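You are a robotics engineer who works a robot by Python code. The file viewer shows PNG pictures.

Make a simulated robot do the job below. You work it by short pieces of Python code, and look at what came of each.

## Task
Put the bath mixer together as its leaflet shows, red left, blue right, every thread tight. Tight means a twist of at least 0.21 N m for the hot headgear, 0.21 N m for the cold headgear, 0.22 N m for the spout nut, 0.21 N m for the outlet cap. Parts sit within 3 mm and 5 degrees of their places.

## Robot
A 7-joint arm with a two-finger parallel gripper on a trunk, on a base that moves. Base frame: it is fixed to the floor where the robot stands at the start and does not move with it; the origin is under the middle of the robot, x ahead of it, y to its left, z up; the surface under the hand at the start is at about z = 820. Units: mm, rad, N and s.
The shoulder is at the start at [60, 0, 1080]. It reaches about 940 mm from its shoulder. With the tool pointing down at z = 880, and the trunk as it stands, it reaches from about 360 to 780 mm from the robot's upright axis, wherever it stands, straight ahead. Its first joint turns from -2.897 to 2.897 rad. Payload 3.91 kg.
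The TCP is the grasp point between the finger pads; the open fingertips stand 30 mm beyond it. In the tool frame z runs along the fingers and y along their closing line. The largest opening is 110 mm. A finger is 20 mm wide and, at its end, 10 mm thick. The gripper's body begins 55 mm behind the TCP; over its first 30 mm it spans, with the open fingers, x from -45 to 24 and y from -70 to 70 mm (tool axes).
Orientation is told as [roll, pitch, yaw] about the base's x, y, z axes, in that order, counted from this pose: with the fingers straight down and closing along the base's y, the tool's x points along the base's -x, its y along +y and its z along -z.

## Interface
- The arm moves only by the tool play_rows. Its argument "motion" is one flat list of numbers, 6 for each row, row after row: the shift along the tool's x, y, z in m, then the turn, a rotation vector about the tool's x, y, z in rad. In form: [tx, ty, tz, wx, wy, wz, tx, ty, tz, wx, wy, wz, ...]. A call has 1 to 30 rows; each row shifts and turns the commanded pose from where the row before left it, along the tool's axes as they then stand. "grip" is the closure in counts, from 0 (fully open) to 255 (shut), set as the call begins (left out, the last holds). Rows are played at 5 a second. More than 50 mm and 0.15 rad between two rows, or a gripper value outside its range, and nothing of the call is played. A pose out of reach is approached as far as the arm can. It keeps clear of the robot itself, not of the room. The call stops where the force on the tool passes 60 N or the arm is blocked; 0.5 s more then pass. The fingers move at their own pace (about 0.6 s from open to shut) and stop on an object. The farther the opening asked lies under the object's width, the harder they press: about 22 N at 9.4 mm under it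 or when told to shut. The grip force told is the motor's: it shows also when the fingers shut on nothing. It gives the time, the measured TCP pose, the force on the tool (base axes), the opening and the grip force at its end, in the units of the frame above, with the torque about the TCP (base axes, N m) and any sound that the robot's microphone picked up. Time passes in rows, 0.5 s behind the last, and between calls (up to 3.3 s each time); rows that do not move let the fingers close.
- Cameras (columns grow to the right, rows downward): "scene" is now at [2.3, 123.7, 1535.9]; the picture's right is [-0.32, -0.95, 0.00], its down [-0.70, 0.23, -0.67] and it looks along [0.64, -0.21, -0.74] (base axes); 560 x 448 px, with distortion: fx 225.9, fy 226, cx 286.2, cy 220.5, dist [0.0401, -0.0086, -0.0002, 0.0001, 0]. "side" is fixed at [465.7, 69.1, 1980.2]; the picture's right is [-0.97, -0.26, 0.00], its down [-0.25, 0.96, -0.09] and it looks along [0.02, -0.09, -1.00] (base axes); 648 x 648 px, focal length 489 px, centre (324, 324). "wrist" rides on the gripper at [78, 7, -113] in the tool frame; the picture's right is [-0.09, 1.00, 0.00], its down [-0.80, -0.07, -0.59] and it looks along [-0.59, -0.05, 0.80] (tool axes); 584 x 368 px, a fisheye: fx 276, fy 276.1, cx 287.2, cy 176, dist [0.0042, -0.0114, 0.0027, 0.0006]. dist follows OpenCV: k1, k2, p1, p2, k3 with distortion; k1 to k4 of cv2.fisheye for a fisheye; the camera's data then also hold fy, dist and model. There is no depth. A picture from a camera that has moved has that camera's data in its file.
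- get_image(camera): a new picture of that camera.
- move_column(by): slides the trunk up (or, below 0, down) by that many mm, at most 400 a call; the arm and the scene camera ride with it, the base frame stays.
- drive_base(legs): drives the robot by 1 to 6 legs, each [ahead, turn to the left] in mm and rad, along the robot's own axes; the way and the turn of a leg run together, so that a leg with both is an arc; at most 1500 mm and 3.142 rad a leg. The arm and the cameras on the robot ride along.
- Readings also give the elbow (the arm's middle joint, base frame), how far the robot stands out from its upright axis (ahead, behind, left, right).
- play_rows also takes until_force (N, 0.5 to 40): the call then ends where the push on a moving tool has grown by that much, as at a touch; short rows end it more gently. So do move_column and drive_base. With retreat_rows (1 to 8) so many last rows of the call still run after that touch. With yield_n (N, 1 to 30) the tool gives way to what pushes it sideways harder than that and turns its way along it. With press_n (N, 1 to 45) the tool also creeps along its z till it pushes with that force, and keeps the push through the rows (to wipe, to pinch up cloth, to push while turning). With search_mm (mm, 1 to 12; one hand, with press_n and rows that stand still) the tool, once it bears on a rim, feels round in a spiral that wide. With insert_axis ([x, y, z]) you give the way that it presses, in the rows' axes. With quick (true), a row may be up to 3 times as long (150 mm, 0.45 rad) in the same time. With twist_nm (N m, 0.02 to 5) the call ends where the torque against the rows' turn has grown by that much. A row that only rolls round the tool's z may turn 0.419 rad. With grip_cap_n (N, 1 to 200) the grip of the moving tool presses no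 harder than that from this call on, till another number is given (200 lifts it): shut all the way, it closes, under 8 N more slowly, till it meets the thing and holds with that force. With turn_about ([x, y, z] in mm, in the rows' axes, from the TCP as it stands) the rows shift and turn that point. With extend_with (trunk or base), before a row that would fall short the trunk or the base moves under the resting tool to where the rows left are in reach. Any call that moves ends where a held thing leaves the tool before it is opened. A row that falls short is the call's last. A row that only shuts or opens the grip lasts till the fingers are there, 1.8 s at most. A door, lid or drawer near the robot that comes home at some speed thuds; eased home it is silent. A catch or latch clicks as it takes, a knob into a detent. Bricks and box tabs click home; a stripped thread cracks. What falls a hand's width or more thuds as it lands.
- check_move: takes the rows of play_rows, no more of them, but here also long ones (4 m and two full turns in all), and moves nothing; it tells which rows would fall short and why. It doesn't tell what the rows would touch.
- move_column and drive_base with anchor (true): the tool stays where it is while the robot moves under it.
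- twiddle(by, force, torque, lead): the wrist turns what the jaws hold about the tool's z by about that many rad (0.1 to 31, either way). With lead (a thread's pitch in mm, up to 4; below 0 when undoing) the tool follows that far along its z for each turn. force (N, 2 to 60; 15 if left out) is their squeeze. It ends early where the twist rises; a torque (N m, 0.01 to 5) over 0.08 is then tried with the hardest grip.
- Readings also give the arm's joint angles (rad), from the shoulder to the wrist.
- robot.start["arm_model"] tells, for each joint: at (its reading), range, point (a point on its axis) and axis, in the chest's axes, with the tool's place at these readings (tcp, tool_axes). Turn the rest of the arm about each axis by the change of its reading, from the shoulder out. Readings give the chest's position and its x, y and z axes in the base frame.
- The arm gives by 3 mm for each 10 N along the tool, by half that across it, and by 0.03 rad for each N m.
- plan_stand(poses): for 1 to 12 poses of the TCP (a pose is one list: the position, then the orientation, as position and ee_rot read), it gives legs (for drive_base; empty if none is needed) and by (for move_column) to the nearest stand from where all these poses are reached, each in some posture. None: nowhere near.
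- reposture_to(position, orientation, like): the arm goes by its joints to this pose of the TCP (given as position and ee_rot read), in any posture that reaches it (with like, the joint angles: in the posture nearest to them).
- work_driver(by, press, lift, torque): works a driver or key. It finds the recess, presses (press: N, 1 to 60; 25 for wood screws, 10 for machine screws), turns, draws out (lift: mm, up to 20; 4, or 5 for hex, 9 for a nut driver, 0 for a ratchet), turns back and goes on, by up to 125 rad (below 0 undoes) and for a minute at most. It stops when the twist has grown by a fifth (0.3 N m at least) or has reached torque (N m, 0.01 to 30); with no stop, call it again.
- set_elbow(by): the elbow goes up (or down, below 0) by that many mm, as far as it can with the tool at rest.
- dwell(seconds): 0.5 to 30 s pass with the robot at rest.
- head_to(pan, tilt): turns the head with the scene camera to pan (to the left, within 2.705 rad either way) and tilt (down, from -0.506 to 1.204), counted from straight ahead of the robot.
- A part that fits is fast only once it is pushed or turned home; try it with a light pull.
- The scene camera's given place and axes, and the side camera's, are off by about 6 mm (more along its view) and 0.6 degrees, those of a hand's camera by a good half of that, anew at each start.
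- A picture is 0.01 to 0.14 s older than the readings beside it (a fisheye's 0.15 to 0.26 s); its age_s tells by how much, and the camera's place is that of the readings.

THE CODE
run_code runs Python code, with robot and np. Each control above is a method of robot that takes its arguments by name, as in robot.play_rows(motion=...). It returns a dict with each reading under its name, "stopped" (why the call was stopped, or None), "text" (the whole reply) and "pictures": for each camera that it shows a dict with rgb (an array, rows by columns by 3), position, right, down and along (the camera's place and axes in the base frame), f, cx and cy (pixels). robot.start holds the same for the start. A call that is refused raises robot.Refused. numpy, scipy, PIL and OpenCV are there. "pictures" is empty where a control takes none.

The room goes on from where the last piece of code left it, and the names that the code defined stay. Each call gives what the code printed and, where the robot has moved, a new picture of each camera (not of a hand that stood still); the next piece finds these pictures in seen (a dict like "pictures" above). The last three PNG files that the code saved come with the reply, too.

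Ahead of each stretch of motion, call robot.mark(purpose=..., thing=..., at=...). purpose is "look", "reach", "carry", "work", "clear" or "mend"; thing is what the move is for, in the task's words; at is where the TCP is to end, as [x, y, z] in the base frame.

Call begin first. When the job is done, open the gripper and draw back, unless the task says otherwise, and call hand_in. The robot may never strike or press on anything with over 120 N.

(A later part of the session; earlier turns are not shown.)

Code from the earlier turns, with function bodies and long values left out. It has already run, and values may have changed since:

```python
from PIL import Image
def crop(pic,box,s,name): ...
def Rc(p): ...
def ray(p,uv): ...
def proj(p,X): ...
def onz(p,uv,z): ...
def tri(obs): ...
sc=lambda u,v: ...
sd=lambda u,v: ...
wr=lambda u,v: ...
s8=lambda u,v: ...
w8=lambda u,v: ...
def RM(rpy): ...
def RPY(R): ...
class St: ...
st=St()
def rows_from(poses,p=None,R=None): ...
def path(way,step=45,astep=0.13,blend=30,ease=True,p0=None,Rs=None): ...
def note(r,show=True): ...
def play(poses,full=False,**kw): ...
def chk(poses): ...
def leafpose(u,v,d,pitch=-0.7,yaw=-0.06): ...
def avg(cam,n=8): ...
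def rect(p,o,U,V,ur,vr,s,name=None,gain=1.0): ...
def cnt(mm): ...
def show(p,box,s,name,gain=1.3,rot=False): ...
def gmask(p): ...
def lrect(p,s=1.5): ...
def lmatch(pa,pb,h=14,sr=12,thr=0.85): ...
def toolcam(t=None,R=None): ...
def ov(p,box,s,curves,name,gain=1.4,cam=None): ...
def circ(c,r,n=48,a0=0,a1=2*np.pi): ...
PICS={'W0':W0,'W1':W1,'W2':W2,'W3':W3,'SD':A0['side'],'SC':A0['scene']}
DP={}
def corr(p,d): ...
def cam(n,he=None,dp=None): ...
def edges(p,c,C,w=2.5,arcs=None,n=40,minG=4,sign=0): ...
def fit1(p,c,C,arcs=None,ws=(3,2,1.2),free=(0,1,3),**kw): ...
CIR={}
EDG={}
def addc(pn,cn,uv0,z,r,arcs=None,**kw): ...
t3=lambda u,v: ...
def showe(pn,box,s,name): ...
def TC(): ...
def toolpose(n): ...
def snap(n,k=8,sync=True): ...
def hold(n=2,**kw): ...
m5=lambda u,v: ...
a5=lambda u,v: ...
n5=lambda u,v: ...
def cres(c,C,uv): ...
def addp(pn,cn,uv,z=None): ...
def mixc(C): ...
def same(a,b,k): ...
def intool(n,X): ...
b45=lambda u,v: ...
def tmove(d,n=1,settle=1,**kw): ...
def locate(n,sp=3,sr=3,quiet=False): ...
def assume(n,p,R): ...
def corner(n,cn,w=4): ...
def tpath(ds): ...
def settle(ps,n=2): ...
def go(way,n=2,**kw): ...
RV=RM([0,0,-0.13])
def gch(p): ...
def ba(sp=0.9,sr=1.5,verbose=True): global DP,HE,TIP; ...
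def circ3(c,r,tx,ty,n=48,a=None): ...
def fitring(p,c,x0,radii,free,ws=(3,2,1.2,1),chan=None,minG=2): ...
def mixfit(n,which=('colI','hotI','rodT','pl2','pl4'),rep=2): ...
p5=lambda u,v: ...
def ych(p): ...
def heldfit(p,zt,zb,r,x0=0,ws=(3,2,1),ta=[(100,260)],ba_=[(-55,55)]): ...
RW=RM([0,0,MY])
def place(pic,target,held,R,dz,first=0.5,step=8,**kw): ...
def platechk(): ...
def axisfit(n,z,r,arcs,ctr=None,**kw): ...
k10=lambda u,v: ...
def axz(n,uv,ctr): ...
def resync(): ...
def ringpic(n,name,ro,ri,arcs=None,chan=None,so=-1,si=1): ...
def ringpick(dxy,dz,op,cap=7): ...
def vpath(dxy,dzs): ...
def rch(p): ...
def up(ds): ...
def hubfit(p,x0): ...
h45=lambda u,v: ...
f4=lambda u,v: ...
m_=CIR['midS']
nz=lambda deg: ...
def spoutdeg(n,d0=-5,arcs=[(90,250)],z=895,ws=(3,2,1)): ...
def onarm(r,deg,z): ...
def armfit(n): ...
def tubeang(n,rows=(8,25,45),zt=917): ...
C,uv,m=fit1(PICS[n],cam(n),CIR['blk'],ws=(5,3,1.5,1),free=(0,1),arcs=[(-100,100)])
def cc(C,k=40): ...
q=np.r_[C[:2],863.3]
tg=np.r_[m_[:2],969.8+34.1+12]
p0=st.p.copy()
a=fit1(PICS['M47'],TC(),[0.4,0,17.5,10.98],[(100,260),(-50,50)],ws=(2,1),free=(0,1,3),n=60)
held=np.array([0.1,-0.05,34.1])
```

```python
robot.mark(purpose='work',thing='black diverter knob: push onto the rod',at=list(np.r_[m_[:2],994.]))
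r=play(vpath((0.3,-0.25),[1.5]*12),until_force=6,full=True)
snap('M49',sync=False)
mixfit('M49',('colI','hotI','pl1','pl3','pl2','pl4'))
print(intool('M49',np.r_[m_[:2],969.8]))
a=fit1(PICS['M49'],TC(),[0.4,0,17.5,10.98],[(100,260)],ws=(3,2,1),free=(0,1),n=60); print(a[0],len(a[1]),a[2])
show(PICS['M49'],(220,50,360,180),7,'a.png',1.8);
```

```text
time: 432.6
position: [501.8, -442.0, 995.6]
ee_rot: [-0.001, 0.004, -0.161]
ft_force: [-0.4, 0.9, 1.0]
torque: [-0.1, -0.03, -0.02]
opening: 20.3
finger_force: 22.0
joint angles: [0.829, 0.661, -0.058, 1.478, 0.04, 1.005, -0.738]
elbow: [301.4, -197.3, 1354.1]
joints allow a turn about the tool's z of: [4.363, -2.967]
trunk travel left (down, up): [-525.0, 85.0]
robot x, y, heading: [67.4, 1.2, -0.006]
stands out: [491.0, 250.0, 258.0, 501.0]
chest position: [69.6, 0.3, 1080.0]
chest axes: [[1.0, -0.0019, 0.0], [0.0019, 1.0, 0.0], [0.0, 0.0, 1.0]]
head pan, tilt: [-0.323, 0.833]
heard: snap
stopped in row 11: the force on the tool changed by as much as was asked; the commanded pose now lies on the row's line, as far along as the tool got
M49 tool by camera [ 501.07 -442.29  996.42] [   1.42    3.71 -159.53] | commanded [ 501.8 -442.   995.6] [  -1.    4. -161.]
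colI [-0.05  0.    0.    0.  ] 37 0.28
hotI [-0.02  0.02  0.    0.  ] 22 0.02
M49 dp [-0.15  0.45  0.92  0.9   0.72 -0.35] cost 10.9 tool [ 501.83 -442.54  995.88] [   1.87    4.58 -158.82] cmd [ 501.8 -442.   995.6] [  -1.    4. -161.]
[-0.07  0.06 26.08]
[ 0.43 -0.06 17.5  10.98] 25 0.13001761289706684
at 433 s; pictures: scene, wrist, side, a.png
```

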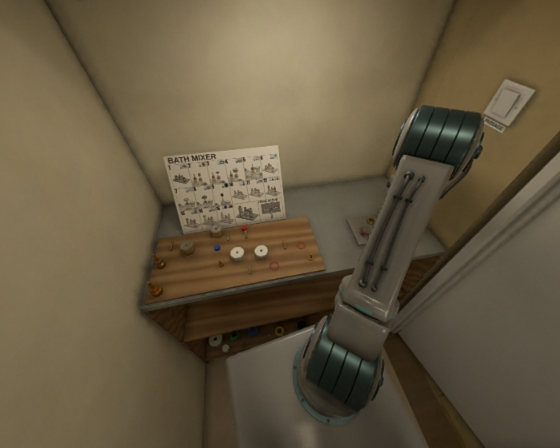

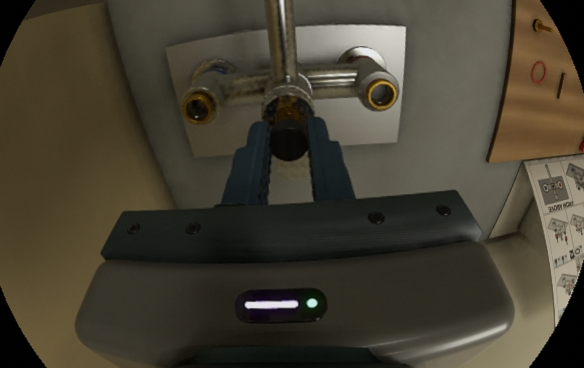

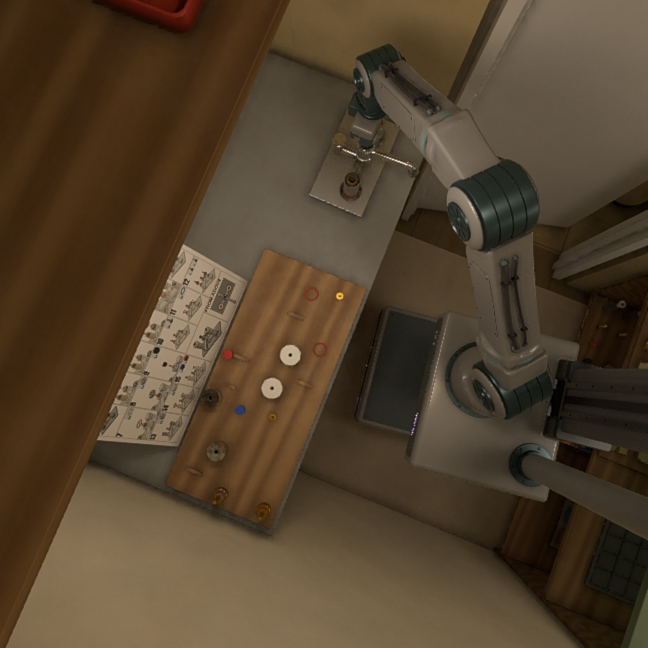

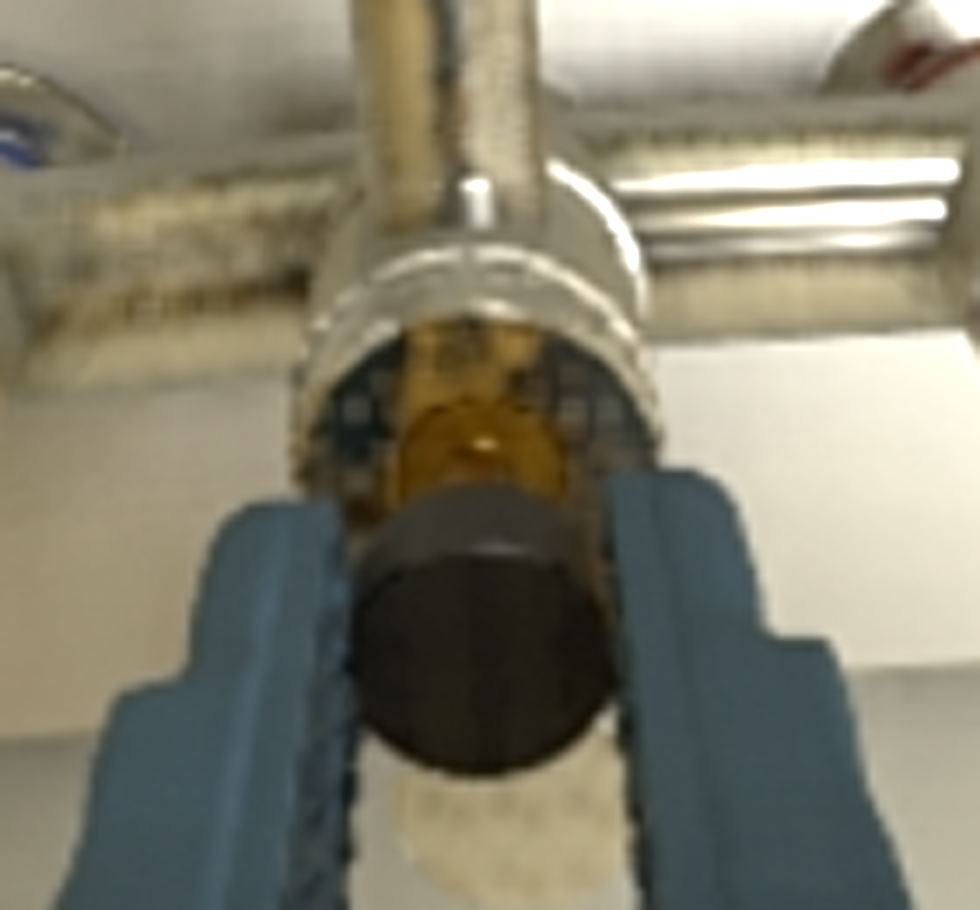

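```python
def views(X,maxd=330,margin=12):
    out=[]
    for k in PICS:
        if k[0]=='S': continue
        c=cam(k); u=proj(c,np.array(X[:3])[None])[0]; v=np.array(X[:3])-c['position']; d=np.linalg.norm(v)
        if margin<u[0]<584-margin and margin<u[1]<195 and d<maxd: out.append((k,d,np.degrees(np.arccos(-v[2]/d)),u))
    return out
V=sorted(views(CIR['hotI']),key=lambda t:t[2]); print([(k,round(d),round(a)) for k,d,a,u in V[:14]])
V2=sorted(views(CIR['colI']),key=lambda t:t[2]); print([(k,round(d),round(a)) for k,d,a,u in V2[:14]])
ims=[]
for (k,d,a,u),key in [(v,'hotI') for v in V[:4]]+[(v,'colI') for v in V2[:4]]:
    b=np.array([u[0]-20,max(0,u[1]-20),0,0]).round().astype(int); b[2:]=b[:2]+40
    ims.append(ov(PICS[k],b,8,[cc(np.r_[CIR[key][:2],907.6-dz,9.65],24) for dz in(0,20)],None,gain=2,cam=cam(k)))
Image.fromarray(np.vstack([np.hstack(ims[:4]),np.hstack(ims[4:])])).save('a.png')
```

```text
[('M2', 186, 21), ('M1', 200, 23), ('M47', 245, 25), ('M9', 163, 25), ('M8', 163, 25), ('M26', 235, 25), ('M31', 241, 25), ('M7', 165, 25), ('M14', 169, 25), ('M23', 241, 25), ('M48', 236, 26), ('M15', 157, 26), ('M20', 238, 26), ('M3', 163, 26)]
[('M34', 176, 14), ('M2', 192, 26), ('M23', 244, 27), ('M47', 250, 27), ('M26', 240, 27), ('M31', 246, 27), ('M20', 241, 28), ('M48', 240, 28), ('M14', 173, 28), ('M3', 167, 28), ('M49', 231, 29), ('M7', 170, 29), ('M9', 170, 29), ('M8', 170, 29)]
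at 433 s; pictures: a.png
```

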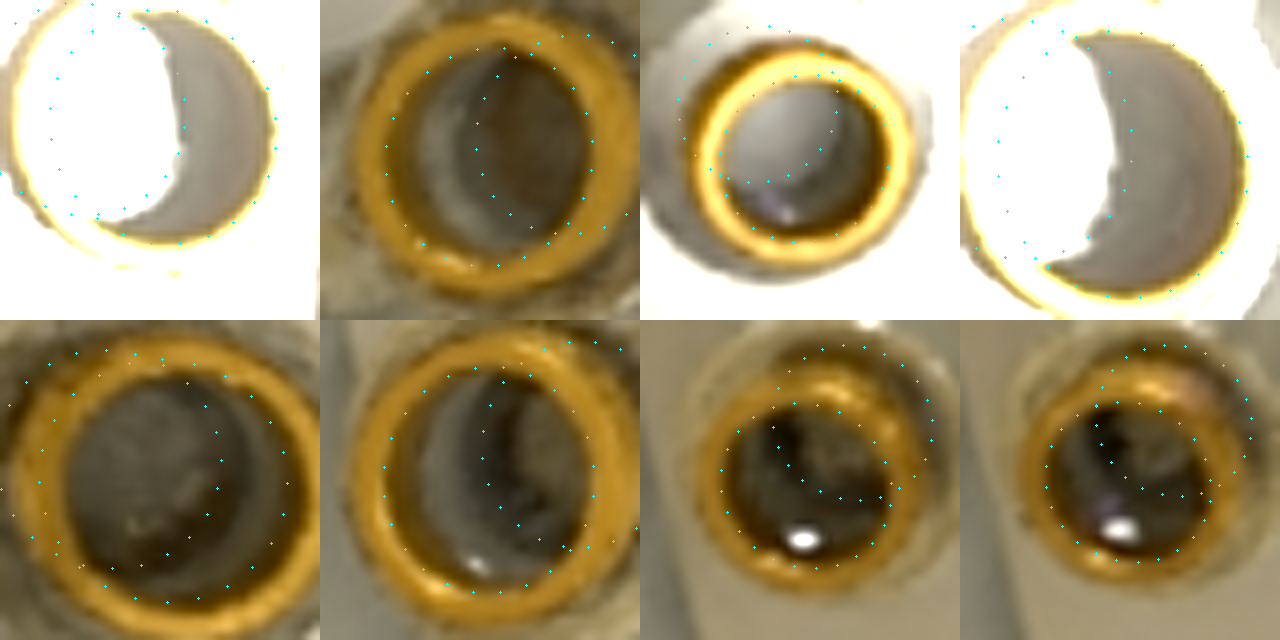

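```python
print(CIR['j1D'],CIR['j1P'],CIR['j2D'],CIR['j2P'])
st.p,st.R=toolpose('M49')
robot.mark(purpose='clear',thing='black diverter knob',at=[502,-442,1022])
p0=st.p.copy()
r=play([(p0,st.R.copy()),(p0+[0,0,3],st.R.copy())],grip=cnt(32))
J=CIR['j1P']
robot.mark(purpose='reach',thing='first brass jumper',at=list(np.r_[J[:2],883.]))
r=go([(p0+[0,0,42],None),(np.r_[485,-280,1015],RV),(np.r_[J[:2]+[0,-8],930],RV),(np.r_[J[:2],899],RV)],n=3,step=42,blend=18)
snap('P12',sync=False)
n='P12'
ov(PICS[n],np.array((230,70,360,170)),8,[cc(CIR['j1D']),cc(np.r_[CIR['j1P'][:3],2.5],12)],'a.png',gain=1.8,cam=cam(n));
```

```text
[ 475.07 -111.68  834.91    8.16] [ 475.07 -111.68  859.01    0.  ] [554.51 202.06 834.91   8.28] [554.52 202.05 859.01   0.  ]
t 433.6 pos [500.8, -442.1, 999.4] rot [-0.002, 0.004, -0.161] F [0.0, 0.0, 0.1] T [0.02, 0.04, 0.01] open 31.5 ff 0.1 stop None | log 0
  >> ["joints allow a turn about the tool's z of: [4.363, -2.967]"]
t 436.5 pos [473.5, -111.0, 896.5] rot [0.0, -0.004, -0.133] F [0.5, 0.1, -1.1] T [0.01, -0.07, -0.01] open 31.5 ff 0.0 stop None | log 0
  >> ['mean force: [0.25, 0.18, -0.32]', "joints allow a turn about the tool's z of: [4.363, -3.84]"]
P12 tool by camera [ 473.67 -109.94  895.82] [  -0.12   -2.4  -129.8 ] | commanded [ 475.07 -111.68  899.  ] [   0.    0. -130.]
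at 437 s; pictures: scene, wrist, side, a.png
```

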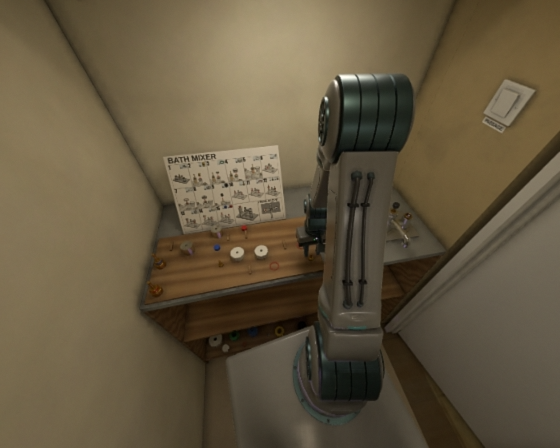

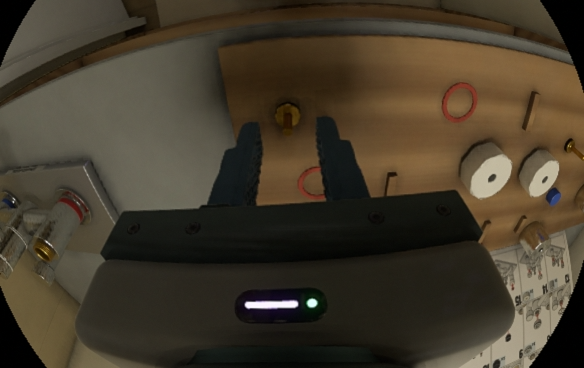

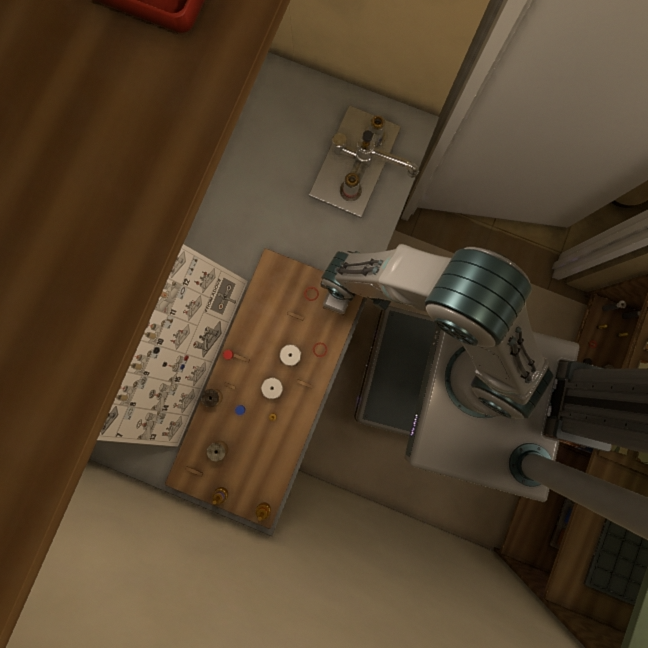

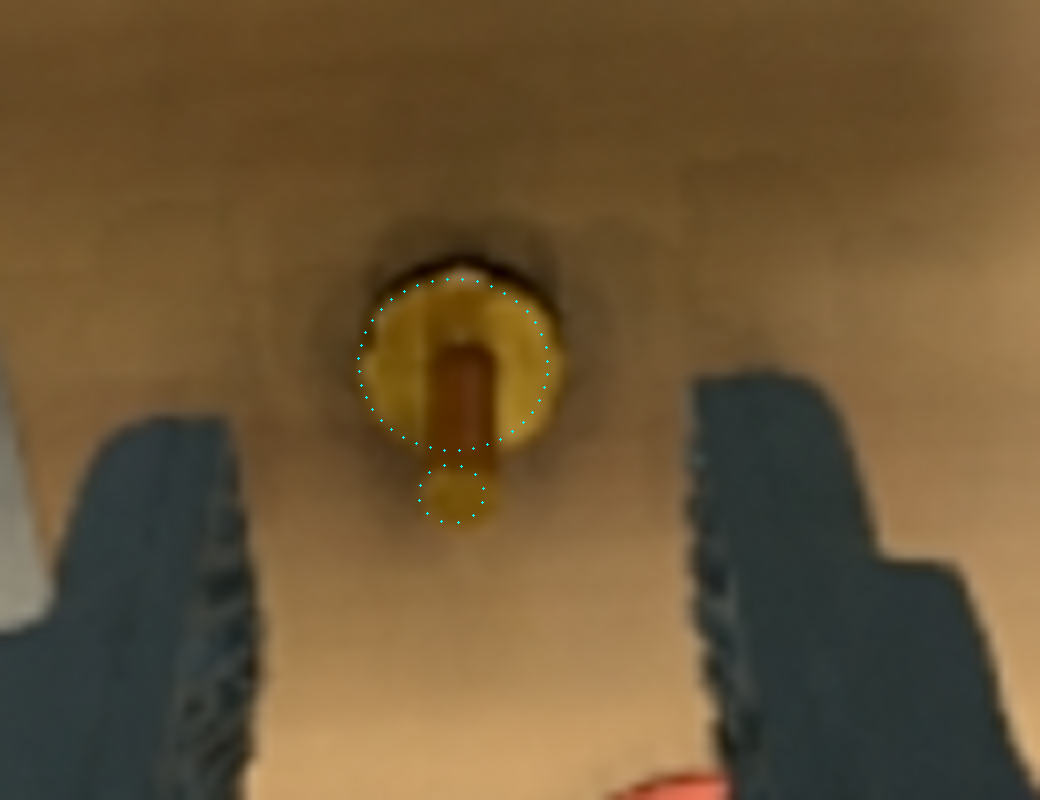

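```python
n='P12'
D,uv,m=fit1(PICS[n],cam(n),CIR['j1D']+[0,0.5,0,0.4],[(-75,-30),(30,75),(75,110),(250,285),(110,250)],ws=(2,1.2,1),free=(0,1,3)); print(D,len(uv),m)
u=np.array([230+461.5/8-0.5,70+497/8-0.5])
for z in(857,858,859,860): print(z,onz(cam(n),u,z)[0])
ov(PICS[n],np.array((265,95,310,145)),16,[cc(D),cc(np.r_[D[:2],859,3.0],16)],'a.png',gain=2.2,cam=cam(n));
```

```text
[ 475.34 -111.11  834.91    8.6 ] 33 0.17387267529533107
857 [ 476.49 -111.21  857.  ]
858 [ 475.98 -111.09  858.  ]
859 [ 475.48 -110.97  859.  ]
860 [ 474.97 -110.86  860.  ]
at 437 s; pictures: a.png
```

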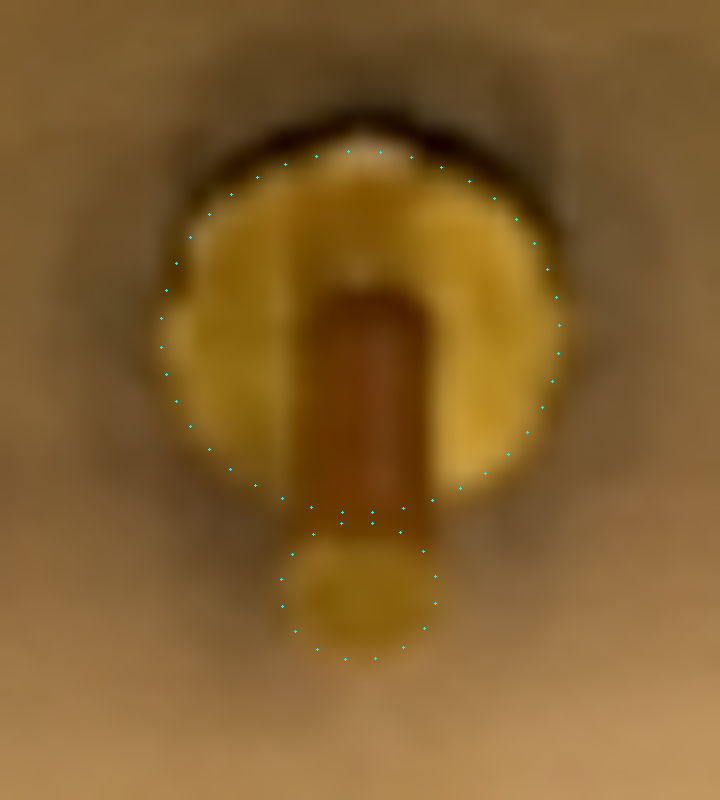

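```python
st.p,st.R=toolpose('P12')
q=np.r_[475.35,-111.05,882.6]
r=play([(st.p+(q-st.p)*np.array([0.8,0.8,0.45]),RV),(q,RV),(q,RV),(q,RV)],grip=cnt(15))
snap('P13',sync=False)
n='P13'
def jfit(n,c,x,y,zd,zs,show_=True,box=(255,100,325,165)):
    p=PICS[n]
    D,uv,m=fit1(p,c,[x,y,zd,8.6],None,ws=(3,2,1),free=(0,1)); print('disc',D,len(uv),round(m,2))
    S,uv,m=fit1(p,c,[x,y,zs,2.95],None,ws=(3,2,1),free=(0,1),minG=2); print('stem',S,len(uv),round(m,2))
    if show_: ov(p,np.array(box),12,[cc(D),cc(S,16)],'a.png',gain=2.2,cam=c)
    return D,S
D,S=jfit(n,TC(),0,0,47.7,23.6)
```

```text
t 437.5 pos [475.0, -112.1, 882.5] rot [0.0, -0.004, -0.133] F [0.1, 0.4, -1.2] T [-0.01, -0.01, -0.01] open 15.4 ff 0.1 stop None | log 0
  >> ['mean force: [-0.28, 0.01, -0.1]', "joints allow a turn about the tool's z of: [4.363, -3.84]"]
P13 tool by camera [ 474.05 -113.1   882.31] [   0.24   -2.34 -131.04] | commanded [ 475.35 -111.05  882.6 ] [   0.    0. -130.]
disc [ 0.56  0.47 47.7   8.6 ] 26 0.24
stem [ 0.6   0.95 23.6   2.95] 33 0.2
at 437 s; pictures: scene, wrist, side, a.png
```

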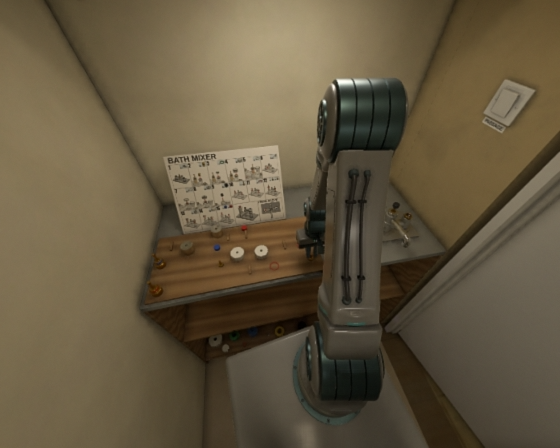

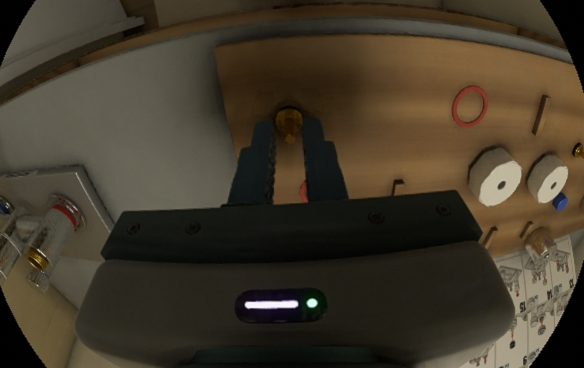

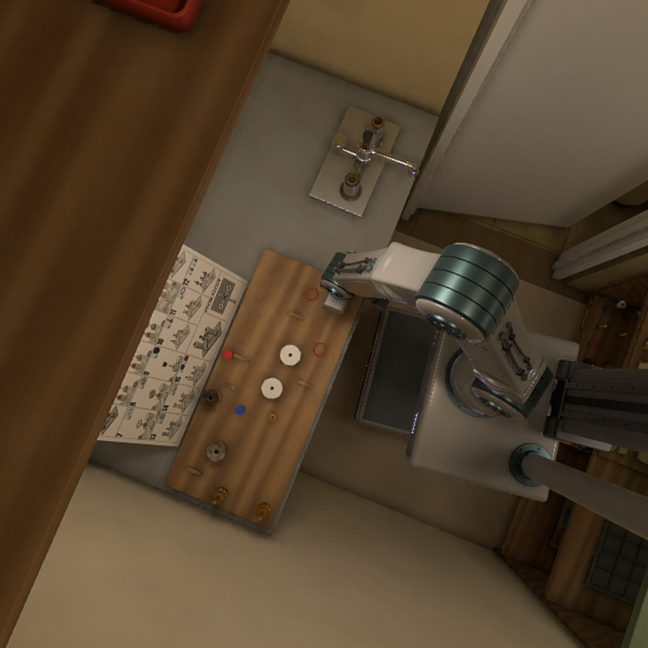

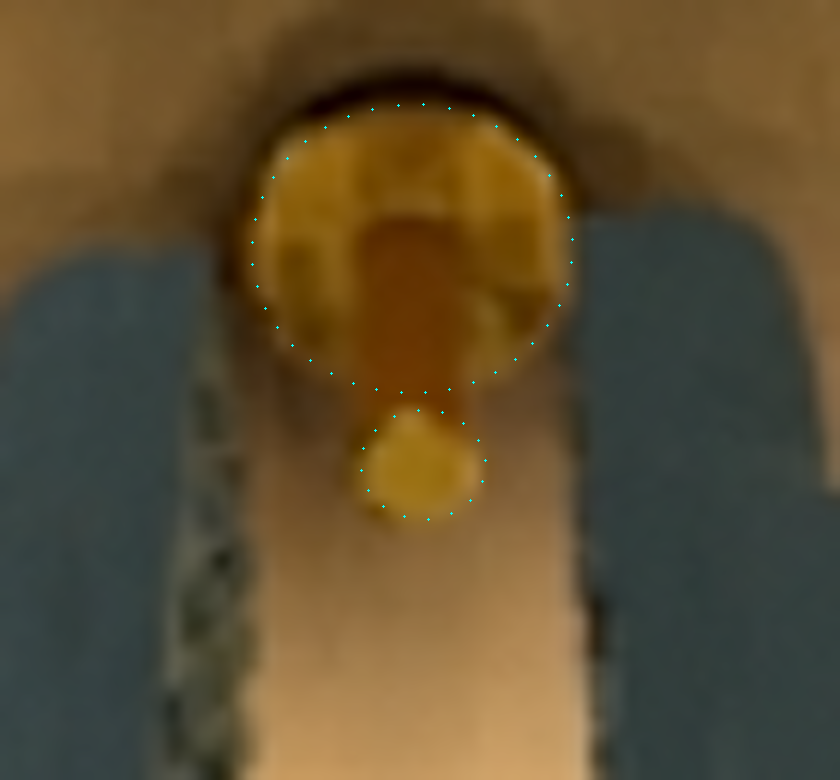

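```python
r=play(tpath([[0.4,0.7,0]]))
r=hold(5,grip=255,grip_cap_n=7.5)
snap('G9',sync=False)
show(PICS['G9'],(255,100,325,165),12,'a.png',2.2);
```

```text
t 438.0 pos [475.1, -111.1, 883.9] rot [-0.001, -0.004, -0.133] F [0.3, 0.5, 0.0] T [0.02, 0.0, -0.02] open 15.4 ff 0.1 stop None | log 0
  >> ["joints allow a turn about the tool's z of: [4.363, -3.84]"]
t 439.7 pos [475.2, -111.1, 883.7] rot [-0.001, -0.003, -0.128] F [-0.6, 0.3, 0.1] T [-0.01, 0.02, 0.01] open 5.5 ff 7.4 stop None | log 0
  >> ['mean force: [0.15, 0.08, 0.25]', "joints allow a turn about the tool's z of: [4.363, -3.84]"]
G9 tool by camera [ 474.73 -111.13  884.3 ] [   1.33   -2.25 -126.67] | commanded [ 475.04 -110.3   882.6 ] [   0.    0. -130.]
at 440 s; pictures: scene, wrist, side, a.png
```

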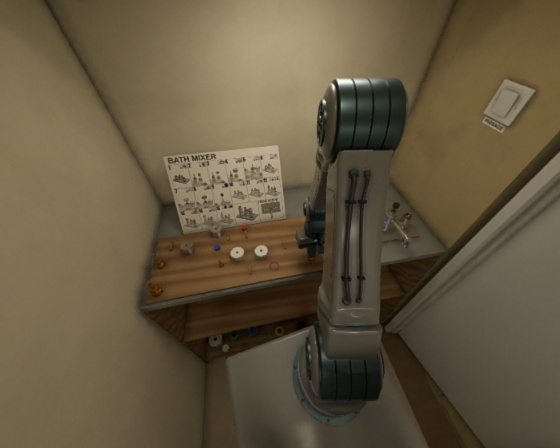

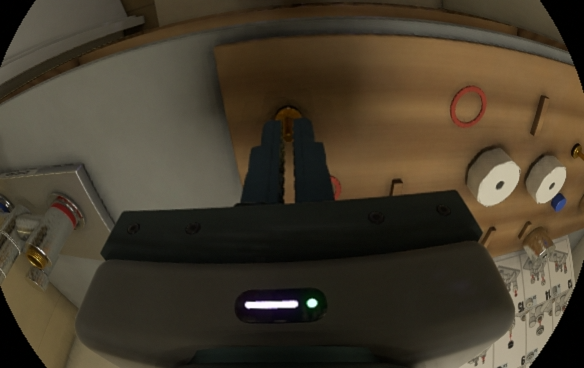

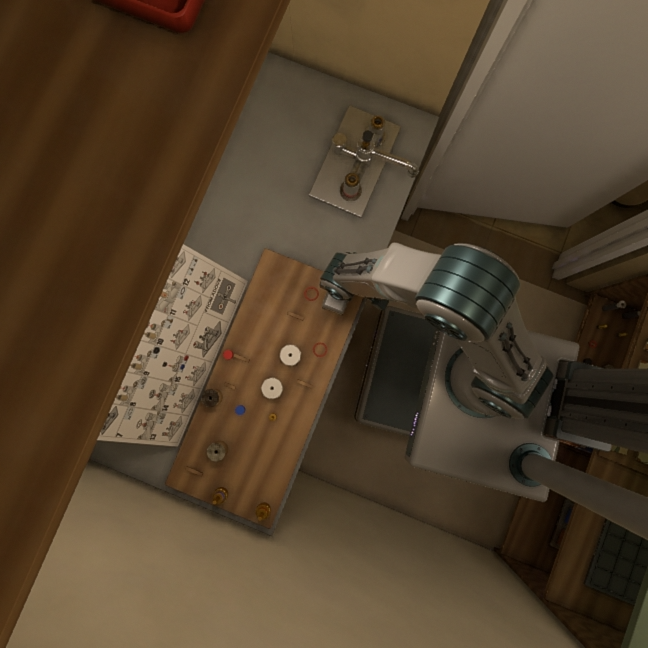

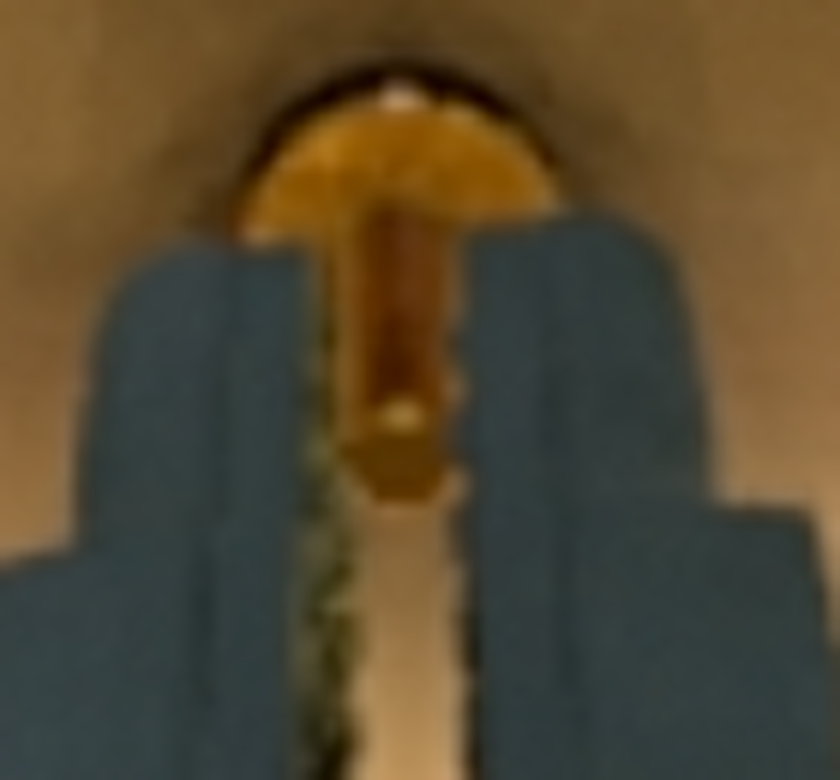

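```python
HP=CIR['hotI'][:3].copy(); CP=CIR['colI'][:3].copy(); print(HP,CP)
tg=np.r_[HP[:2],907.6+54.1+10]
robot.mark(purpose='carry',thing='first brass jumper into the hot post',at=list(np.r_[HP[:2],938.5]))
p0=st.p.copy()
r=go([(p0+[0,0,35],None),(np.r_[497,-250,985],None),(np.r_[HP[:2]+[-2,12],990],RW),(tg,RW)],n=3,step=38,blend=22,grip=255,grip_cap_n=12)
snap('M50',sync=False)
show(PICS['M50'],(100,0,380,200),4,'a.png',1.5);
```

```text
[ 513.53 -368.26  907.62] [ 490.11 -516.54  907.63]
t 442.4 pos [513.9, -369.6, 974.7] rot [0.002, 0.004, -0.152] F [-0.7, 0.7, -0.3] T [0.01, -0.01, -0.01] open 5.2 ff 11.0 stop None | log 0
  >> ['mean force: [-0.09, -0.13, -0.26]', "joints allow a turn about the tool's z of: [4.363, -3.142]"]
M50 tool by camera [ 515.74 -369.49  973.56] [   3.6     3.06 -150.86] | commanded [ 513.53 -368.26  971.7 ] [   0.      0.   -155.66]
at 442 s; pictures: scene, wrist, side, a.png
```

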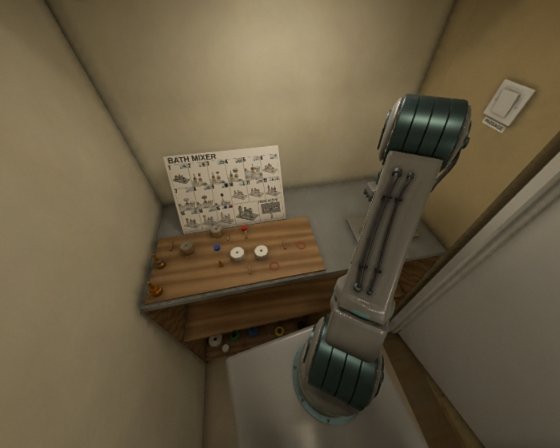

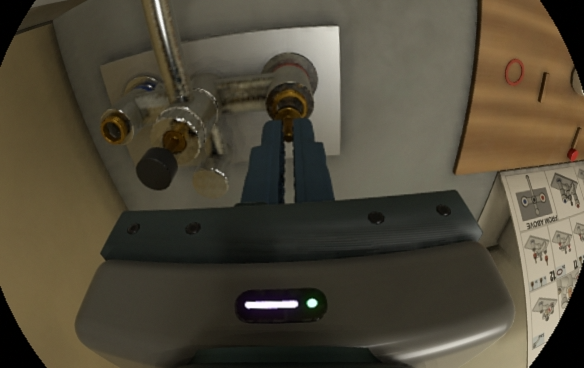

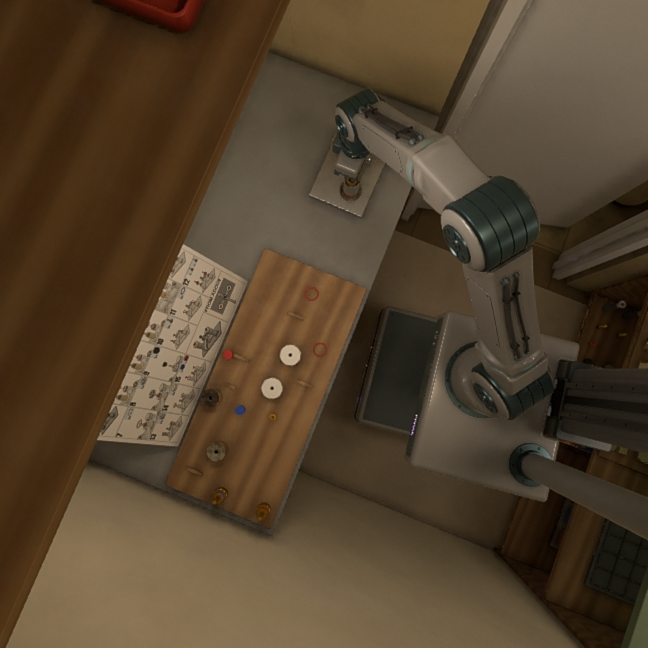

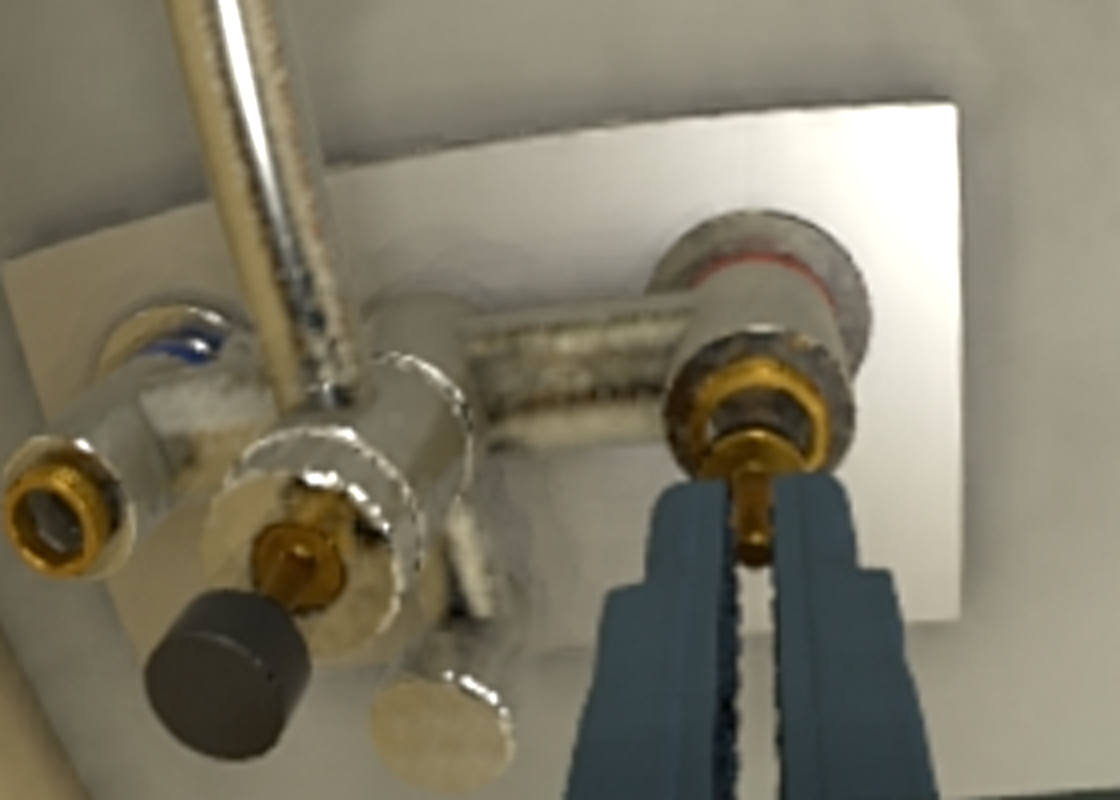

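```python
def postfit(n,spec,pl=('pl1','pl2','pl4'),sp=1.5):
    for it in range(2):
        for k in pl: addp(n,k,corner(n,k,5 if it==0 else 4))
        if it==0: locate(n,sp,1.5,quiet=True)
        for k,kw in spec.items():
            C,uv,m=fit1(PICS[n],cam(n),CIR[k],ws=(2.5,1.5,1) if it==0 else (1.5,1),free=(0,1),**kw); EDG[n,k]=uv
            if it==1: print(k,C-CIR[k],len(uv),round(m,2))
        locate(n,sp,1.5,quiet=it==0)
n='M50'
postfit(n,dict(colI=dict(sign=1),hotI=dict(sign=1,arcs=[(90,250)],n=60)))
print('bore in tool',intool(n,HP))
def jheld(n,x=0.2,zs=24.9):
    p=PICS[n]
    D,uv,m=fit1(p,TC(),[x,0,zs+24.1,8.6],[(-70,70)],ws=(2,1.2,1),free=(0,1),sign=-1,n=60); print('disc',D,len(uv),round(m,2))
    S,uv,m=fit1(p,TC(),[x,0,zs,2.95],[(130,230)],ws=(2,1.2,1),free=(0,),n=60); print('stem',S,len(uv),round(m,2))
    return D,S
D0,S0=jheld('G9'); D,S=jheld(n)
a=ov(PICS[n],np.array((260,80,320,150)),12,[cc(CIR['hotI']),cc(CIR['hotT'])],None,gain=2,cam=cam(n))
b=ov(PICS[n],np.array((260,80,320,150)),12,[cc(D),cc(S,16)],None,gain=2,cam=TC())
Image.fromarray(np.hstack([a,b])).save('a.png')
```

```text
colI [ 0.05 -0.05  0.    0.  ] 40 0.26
hotI [-0.01  0.01  0.    0.  ] 24 0.15
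M50 dp [-0.73 -0.26 -1.69  0.2   0.49 -0.76] cost 26.9 tool [ 514.39 -369.85  974.75] [   3.57    3.27 -149.96] cmd [ 513.53 -368.26  971.7 ] [   0.      0.   -155.66]
bore in tool [ 0.87  1.2  67.13]
disc [ 0.49  0.18 49.    8.6 ] 23 0.13
stem [ 0.89  0.   24.9   2.95] 16 0.24
disc [ 0.84 -0.1  49.    8.6 ] 23 0.11
stem [ 0.57  0.   24.9   2.95] 17 0.12
at 442 s; pictures: a.png
```

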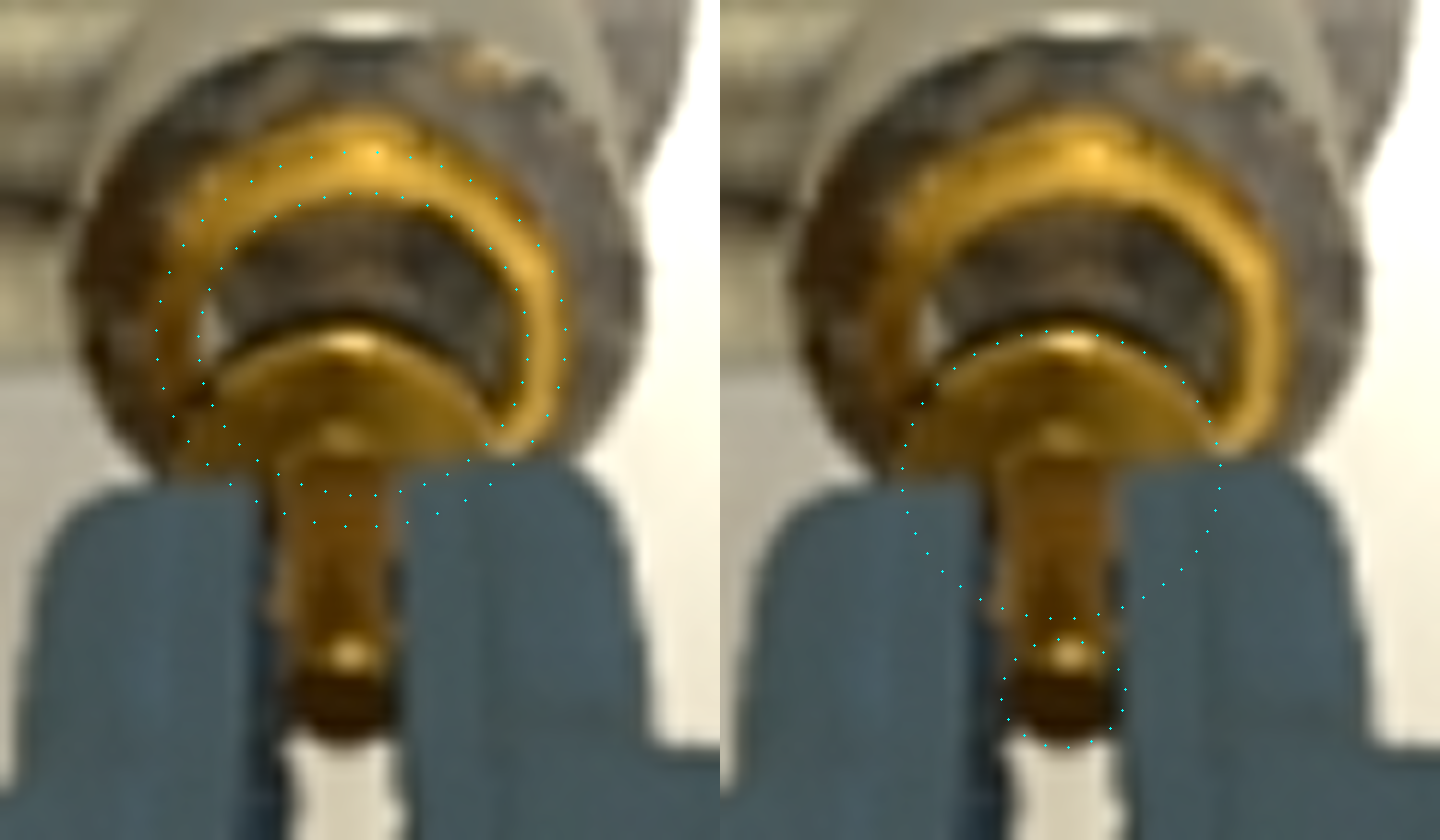

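```python
held=np.array([0.55,0.0,54.1])
r=place('M50',HP,held,RW,2.5)
n='M51'; snap(n,sync=False)
postfit(n,dict(colI=dict(sign=1),hotI=dict(sign=1,arcs=[(110,230)],n=60)))
print('bore in tool',intool(n,HP))
D,S=jheld(n)
a=ov(PICS[n],np.array((260,80,320,150)),12,[cc(CIR['hotI']),cc(CIR['hotT'])],None,gain=2,cam=cam(n))
b=ov(PICS[n],np.array((260,80,320,150)),12,[cc(D),cc(S,16)],None,gain=2,cam=TC())
Image.fromarray(np.hstack([a,b])).save('a.png')
```

```text
t 443.5 pos [513.7, -369.2, 964.3] rot [0.002, -0.005, -0.161] F [0.1, 0.4, -0.7] T [0.0, 0.03, -0.02] open 5.2 ff 10.7 stop None | log 0
  >> ['mean force: [0.27, 0.24, 0.08]', "joints allow a turn about the tool's z of: [4.363, -3.142]"]
M51 tool by camera [ 514.45 -368.19  964.16] [   3.15   -5.69 -158.67] | commanded [ 514.07 -368.34  964.22] [   0.      0.   -155.66]
colI [-0.07 -0.05  0.    0.  ] 38 0.24
hotI [ 0.33 -0.04  0.    0.  ] 12 0.35
M51 dp [-0.98 -2.22  0.11 -1.04  0.88 -6.99] cost 30.1 tool [ 512.69 -368.68  962.82] [  -0.42   -6.42 -152.53] cmd [ 514.07 -368.34  964.22] [   0.      0.   -155.66]
bore in tool [-0.41  0.57 55.2 ]
disc [ 0.79 -0.2  49.    8.6 ] 20 0.11
stem [ 0.56  0.   24.9   2.95] 17 0.12
at 444 s; pictures: scene, wrist, side, a.png
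```

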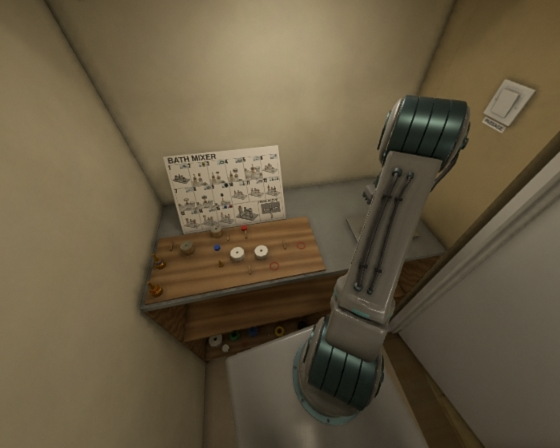

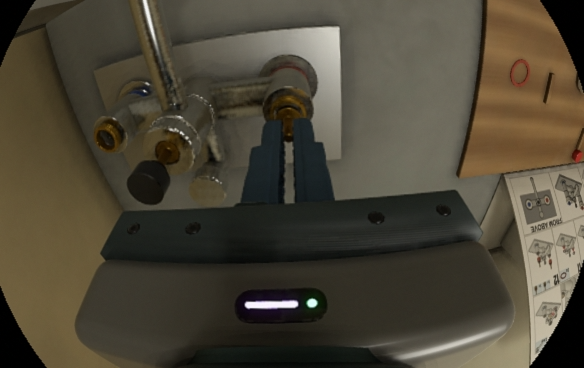

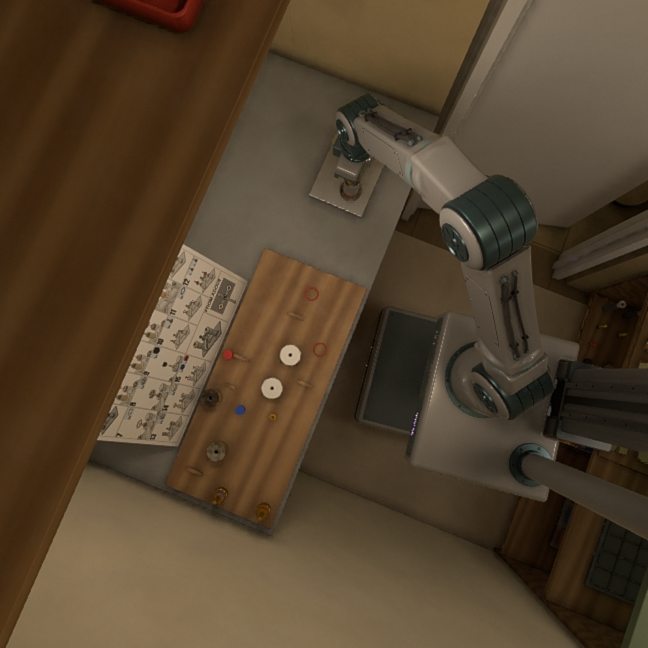

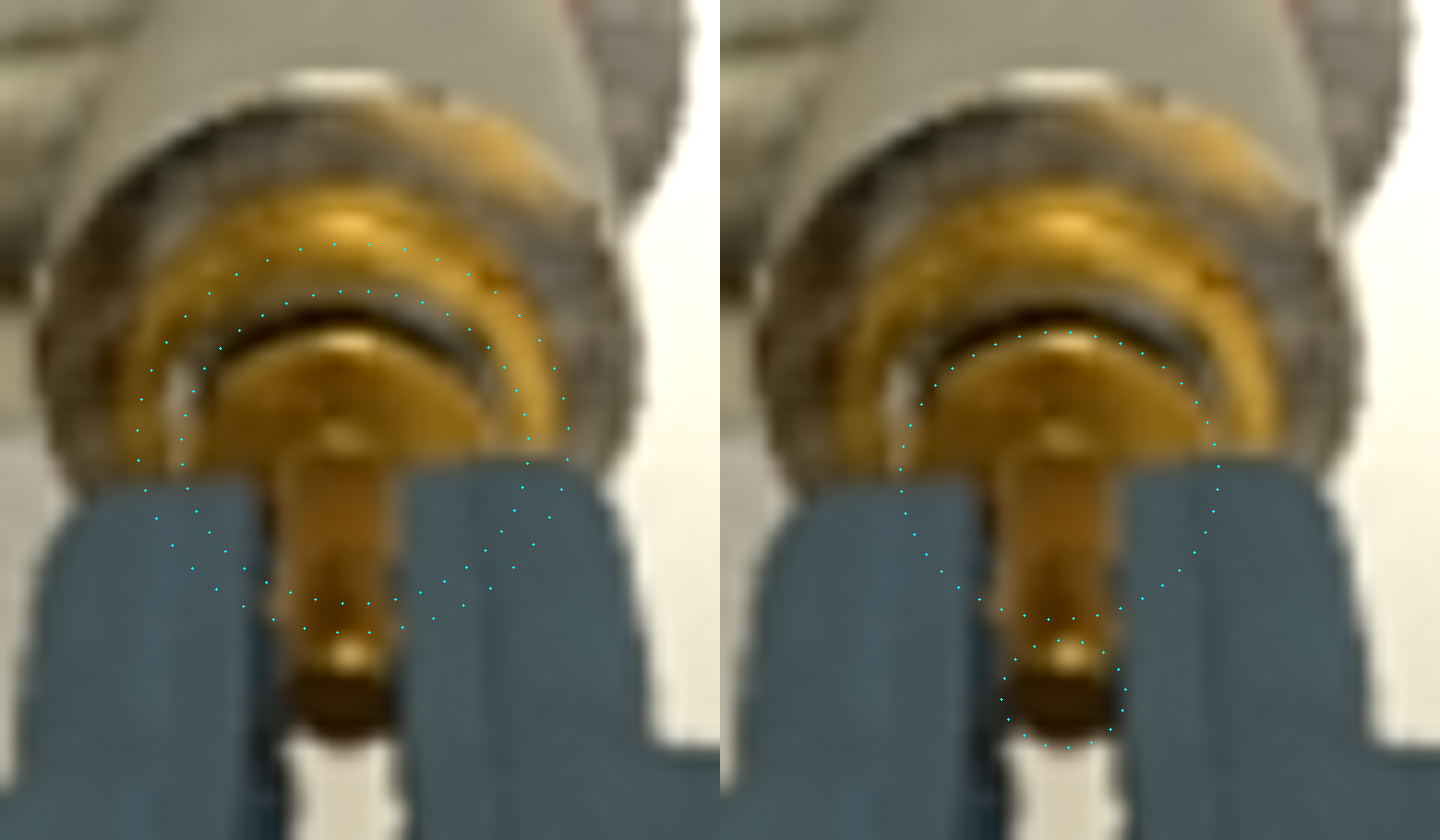

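```python
def postfit2(n,main,other,pl=('pl1','pl2','pl4'),arcs=[(80,260)],okw=dict(sign=1),reset=True):
    if reset:
        DP[n]=np.zeros(6)
        for k in [k for k in EDG if k[0]==n]: EDG.pop(k)
    for it in range(3):
        for k in pl: addp(n,k,corner(n,k,5 if it==0 else 4))
        if it==0: locate(n,1.2,1.5,quiet=True)
        if other:
            C,uv,m=fit1(ych(PICS[n]),cam(n),CIR[other],ws=(2.5,1.5,1) if it==0 else (1.5,1),free=(0,1),**okw); EDG[n,other]=uv
            if it==2: print(other,C-CIR[other],len(uv),round(m,2))
        if main:
            C,uv,m=fit1(ych(PICS[n]),cam(n),CIR[main],arcs,ws=(2.5,1.5,1) if it==0 else (1.5,1),free=(0,1),sign=1,n=60); EDG[n,main]=uv
            if it==2: print(main,C-CIR[main],len(uv),round(m,2))
        locate(n,1.2,1.5,quiet=it<2)
for n in('M50','M51'):
    postfit2(n,'hotI','colI'); print('bore in tool',intool(n,HP))
    for k in('pl1','pl2','pl4'): print(k,EDG[n,k][0]-proj(cam(n),CIR[k][None,:3])[0])
a=ov(PICS[n],np.array((260,80,320,150)),12,[cc(CIR['hotI']),cc(CIR['hotT'])],'a.png',gain=2,cam=cam(n))
```

```text
colI [-0.06  0.04  0.    0.  ] 35 0.49
hotI [0.01 0.06 0.   0.  ] 30 0.12
M50 dp [-0.53 -0.42 -1.97 -0.01  0.25 -0.94] cost 32.7 tool [ 514.17 -369.62  974.9 ] [   3.24    3.09 -149.96] cmd [ 514.07 -368.34  964.22] [   0.      0.   -155.66]
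bore in tool [ 0.63  1.04 67.28]
pl1 [-0.5   0.78]
pl2 [ 0.81 -0.  ]
pl4 [-1.25 -3.16]
colI [0.02 0.05 0.   0.  ] 34 0.38
hotI [-0.03 -0.02  0.    0.  ] 28 0.25
M51 dp [ 0.16 -0.44 -0.27  0.59 -1.72  0.96] cost 20.5 tool [ 513.87 -368.12  964.06] [   2.4    -5.03 -160.46] cmd [ 514.07 -368.34  964.22] [   0.      0.   -155.66]
bore in tool [ 0.6  -0.33 56.44]
pl1 [0.09 1.33]
pl2 [ 0.9  -0.06]
pl4 [-0.   -0.01]
at 444 s; pictures: a.png
```

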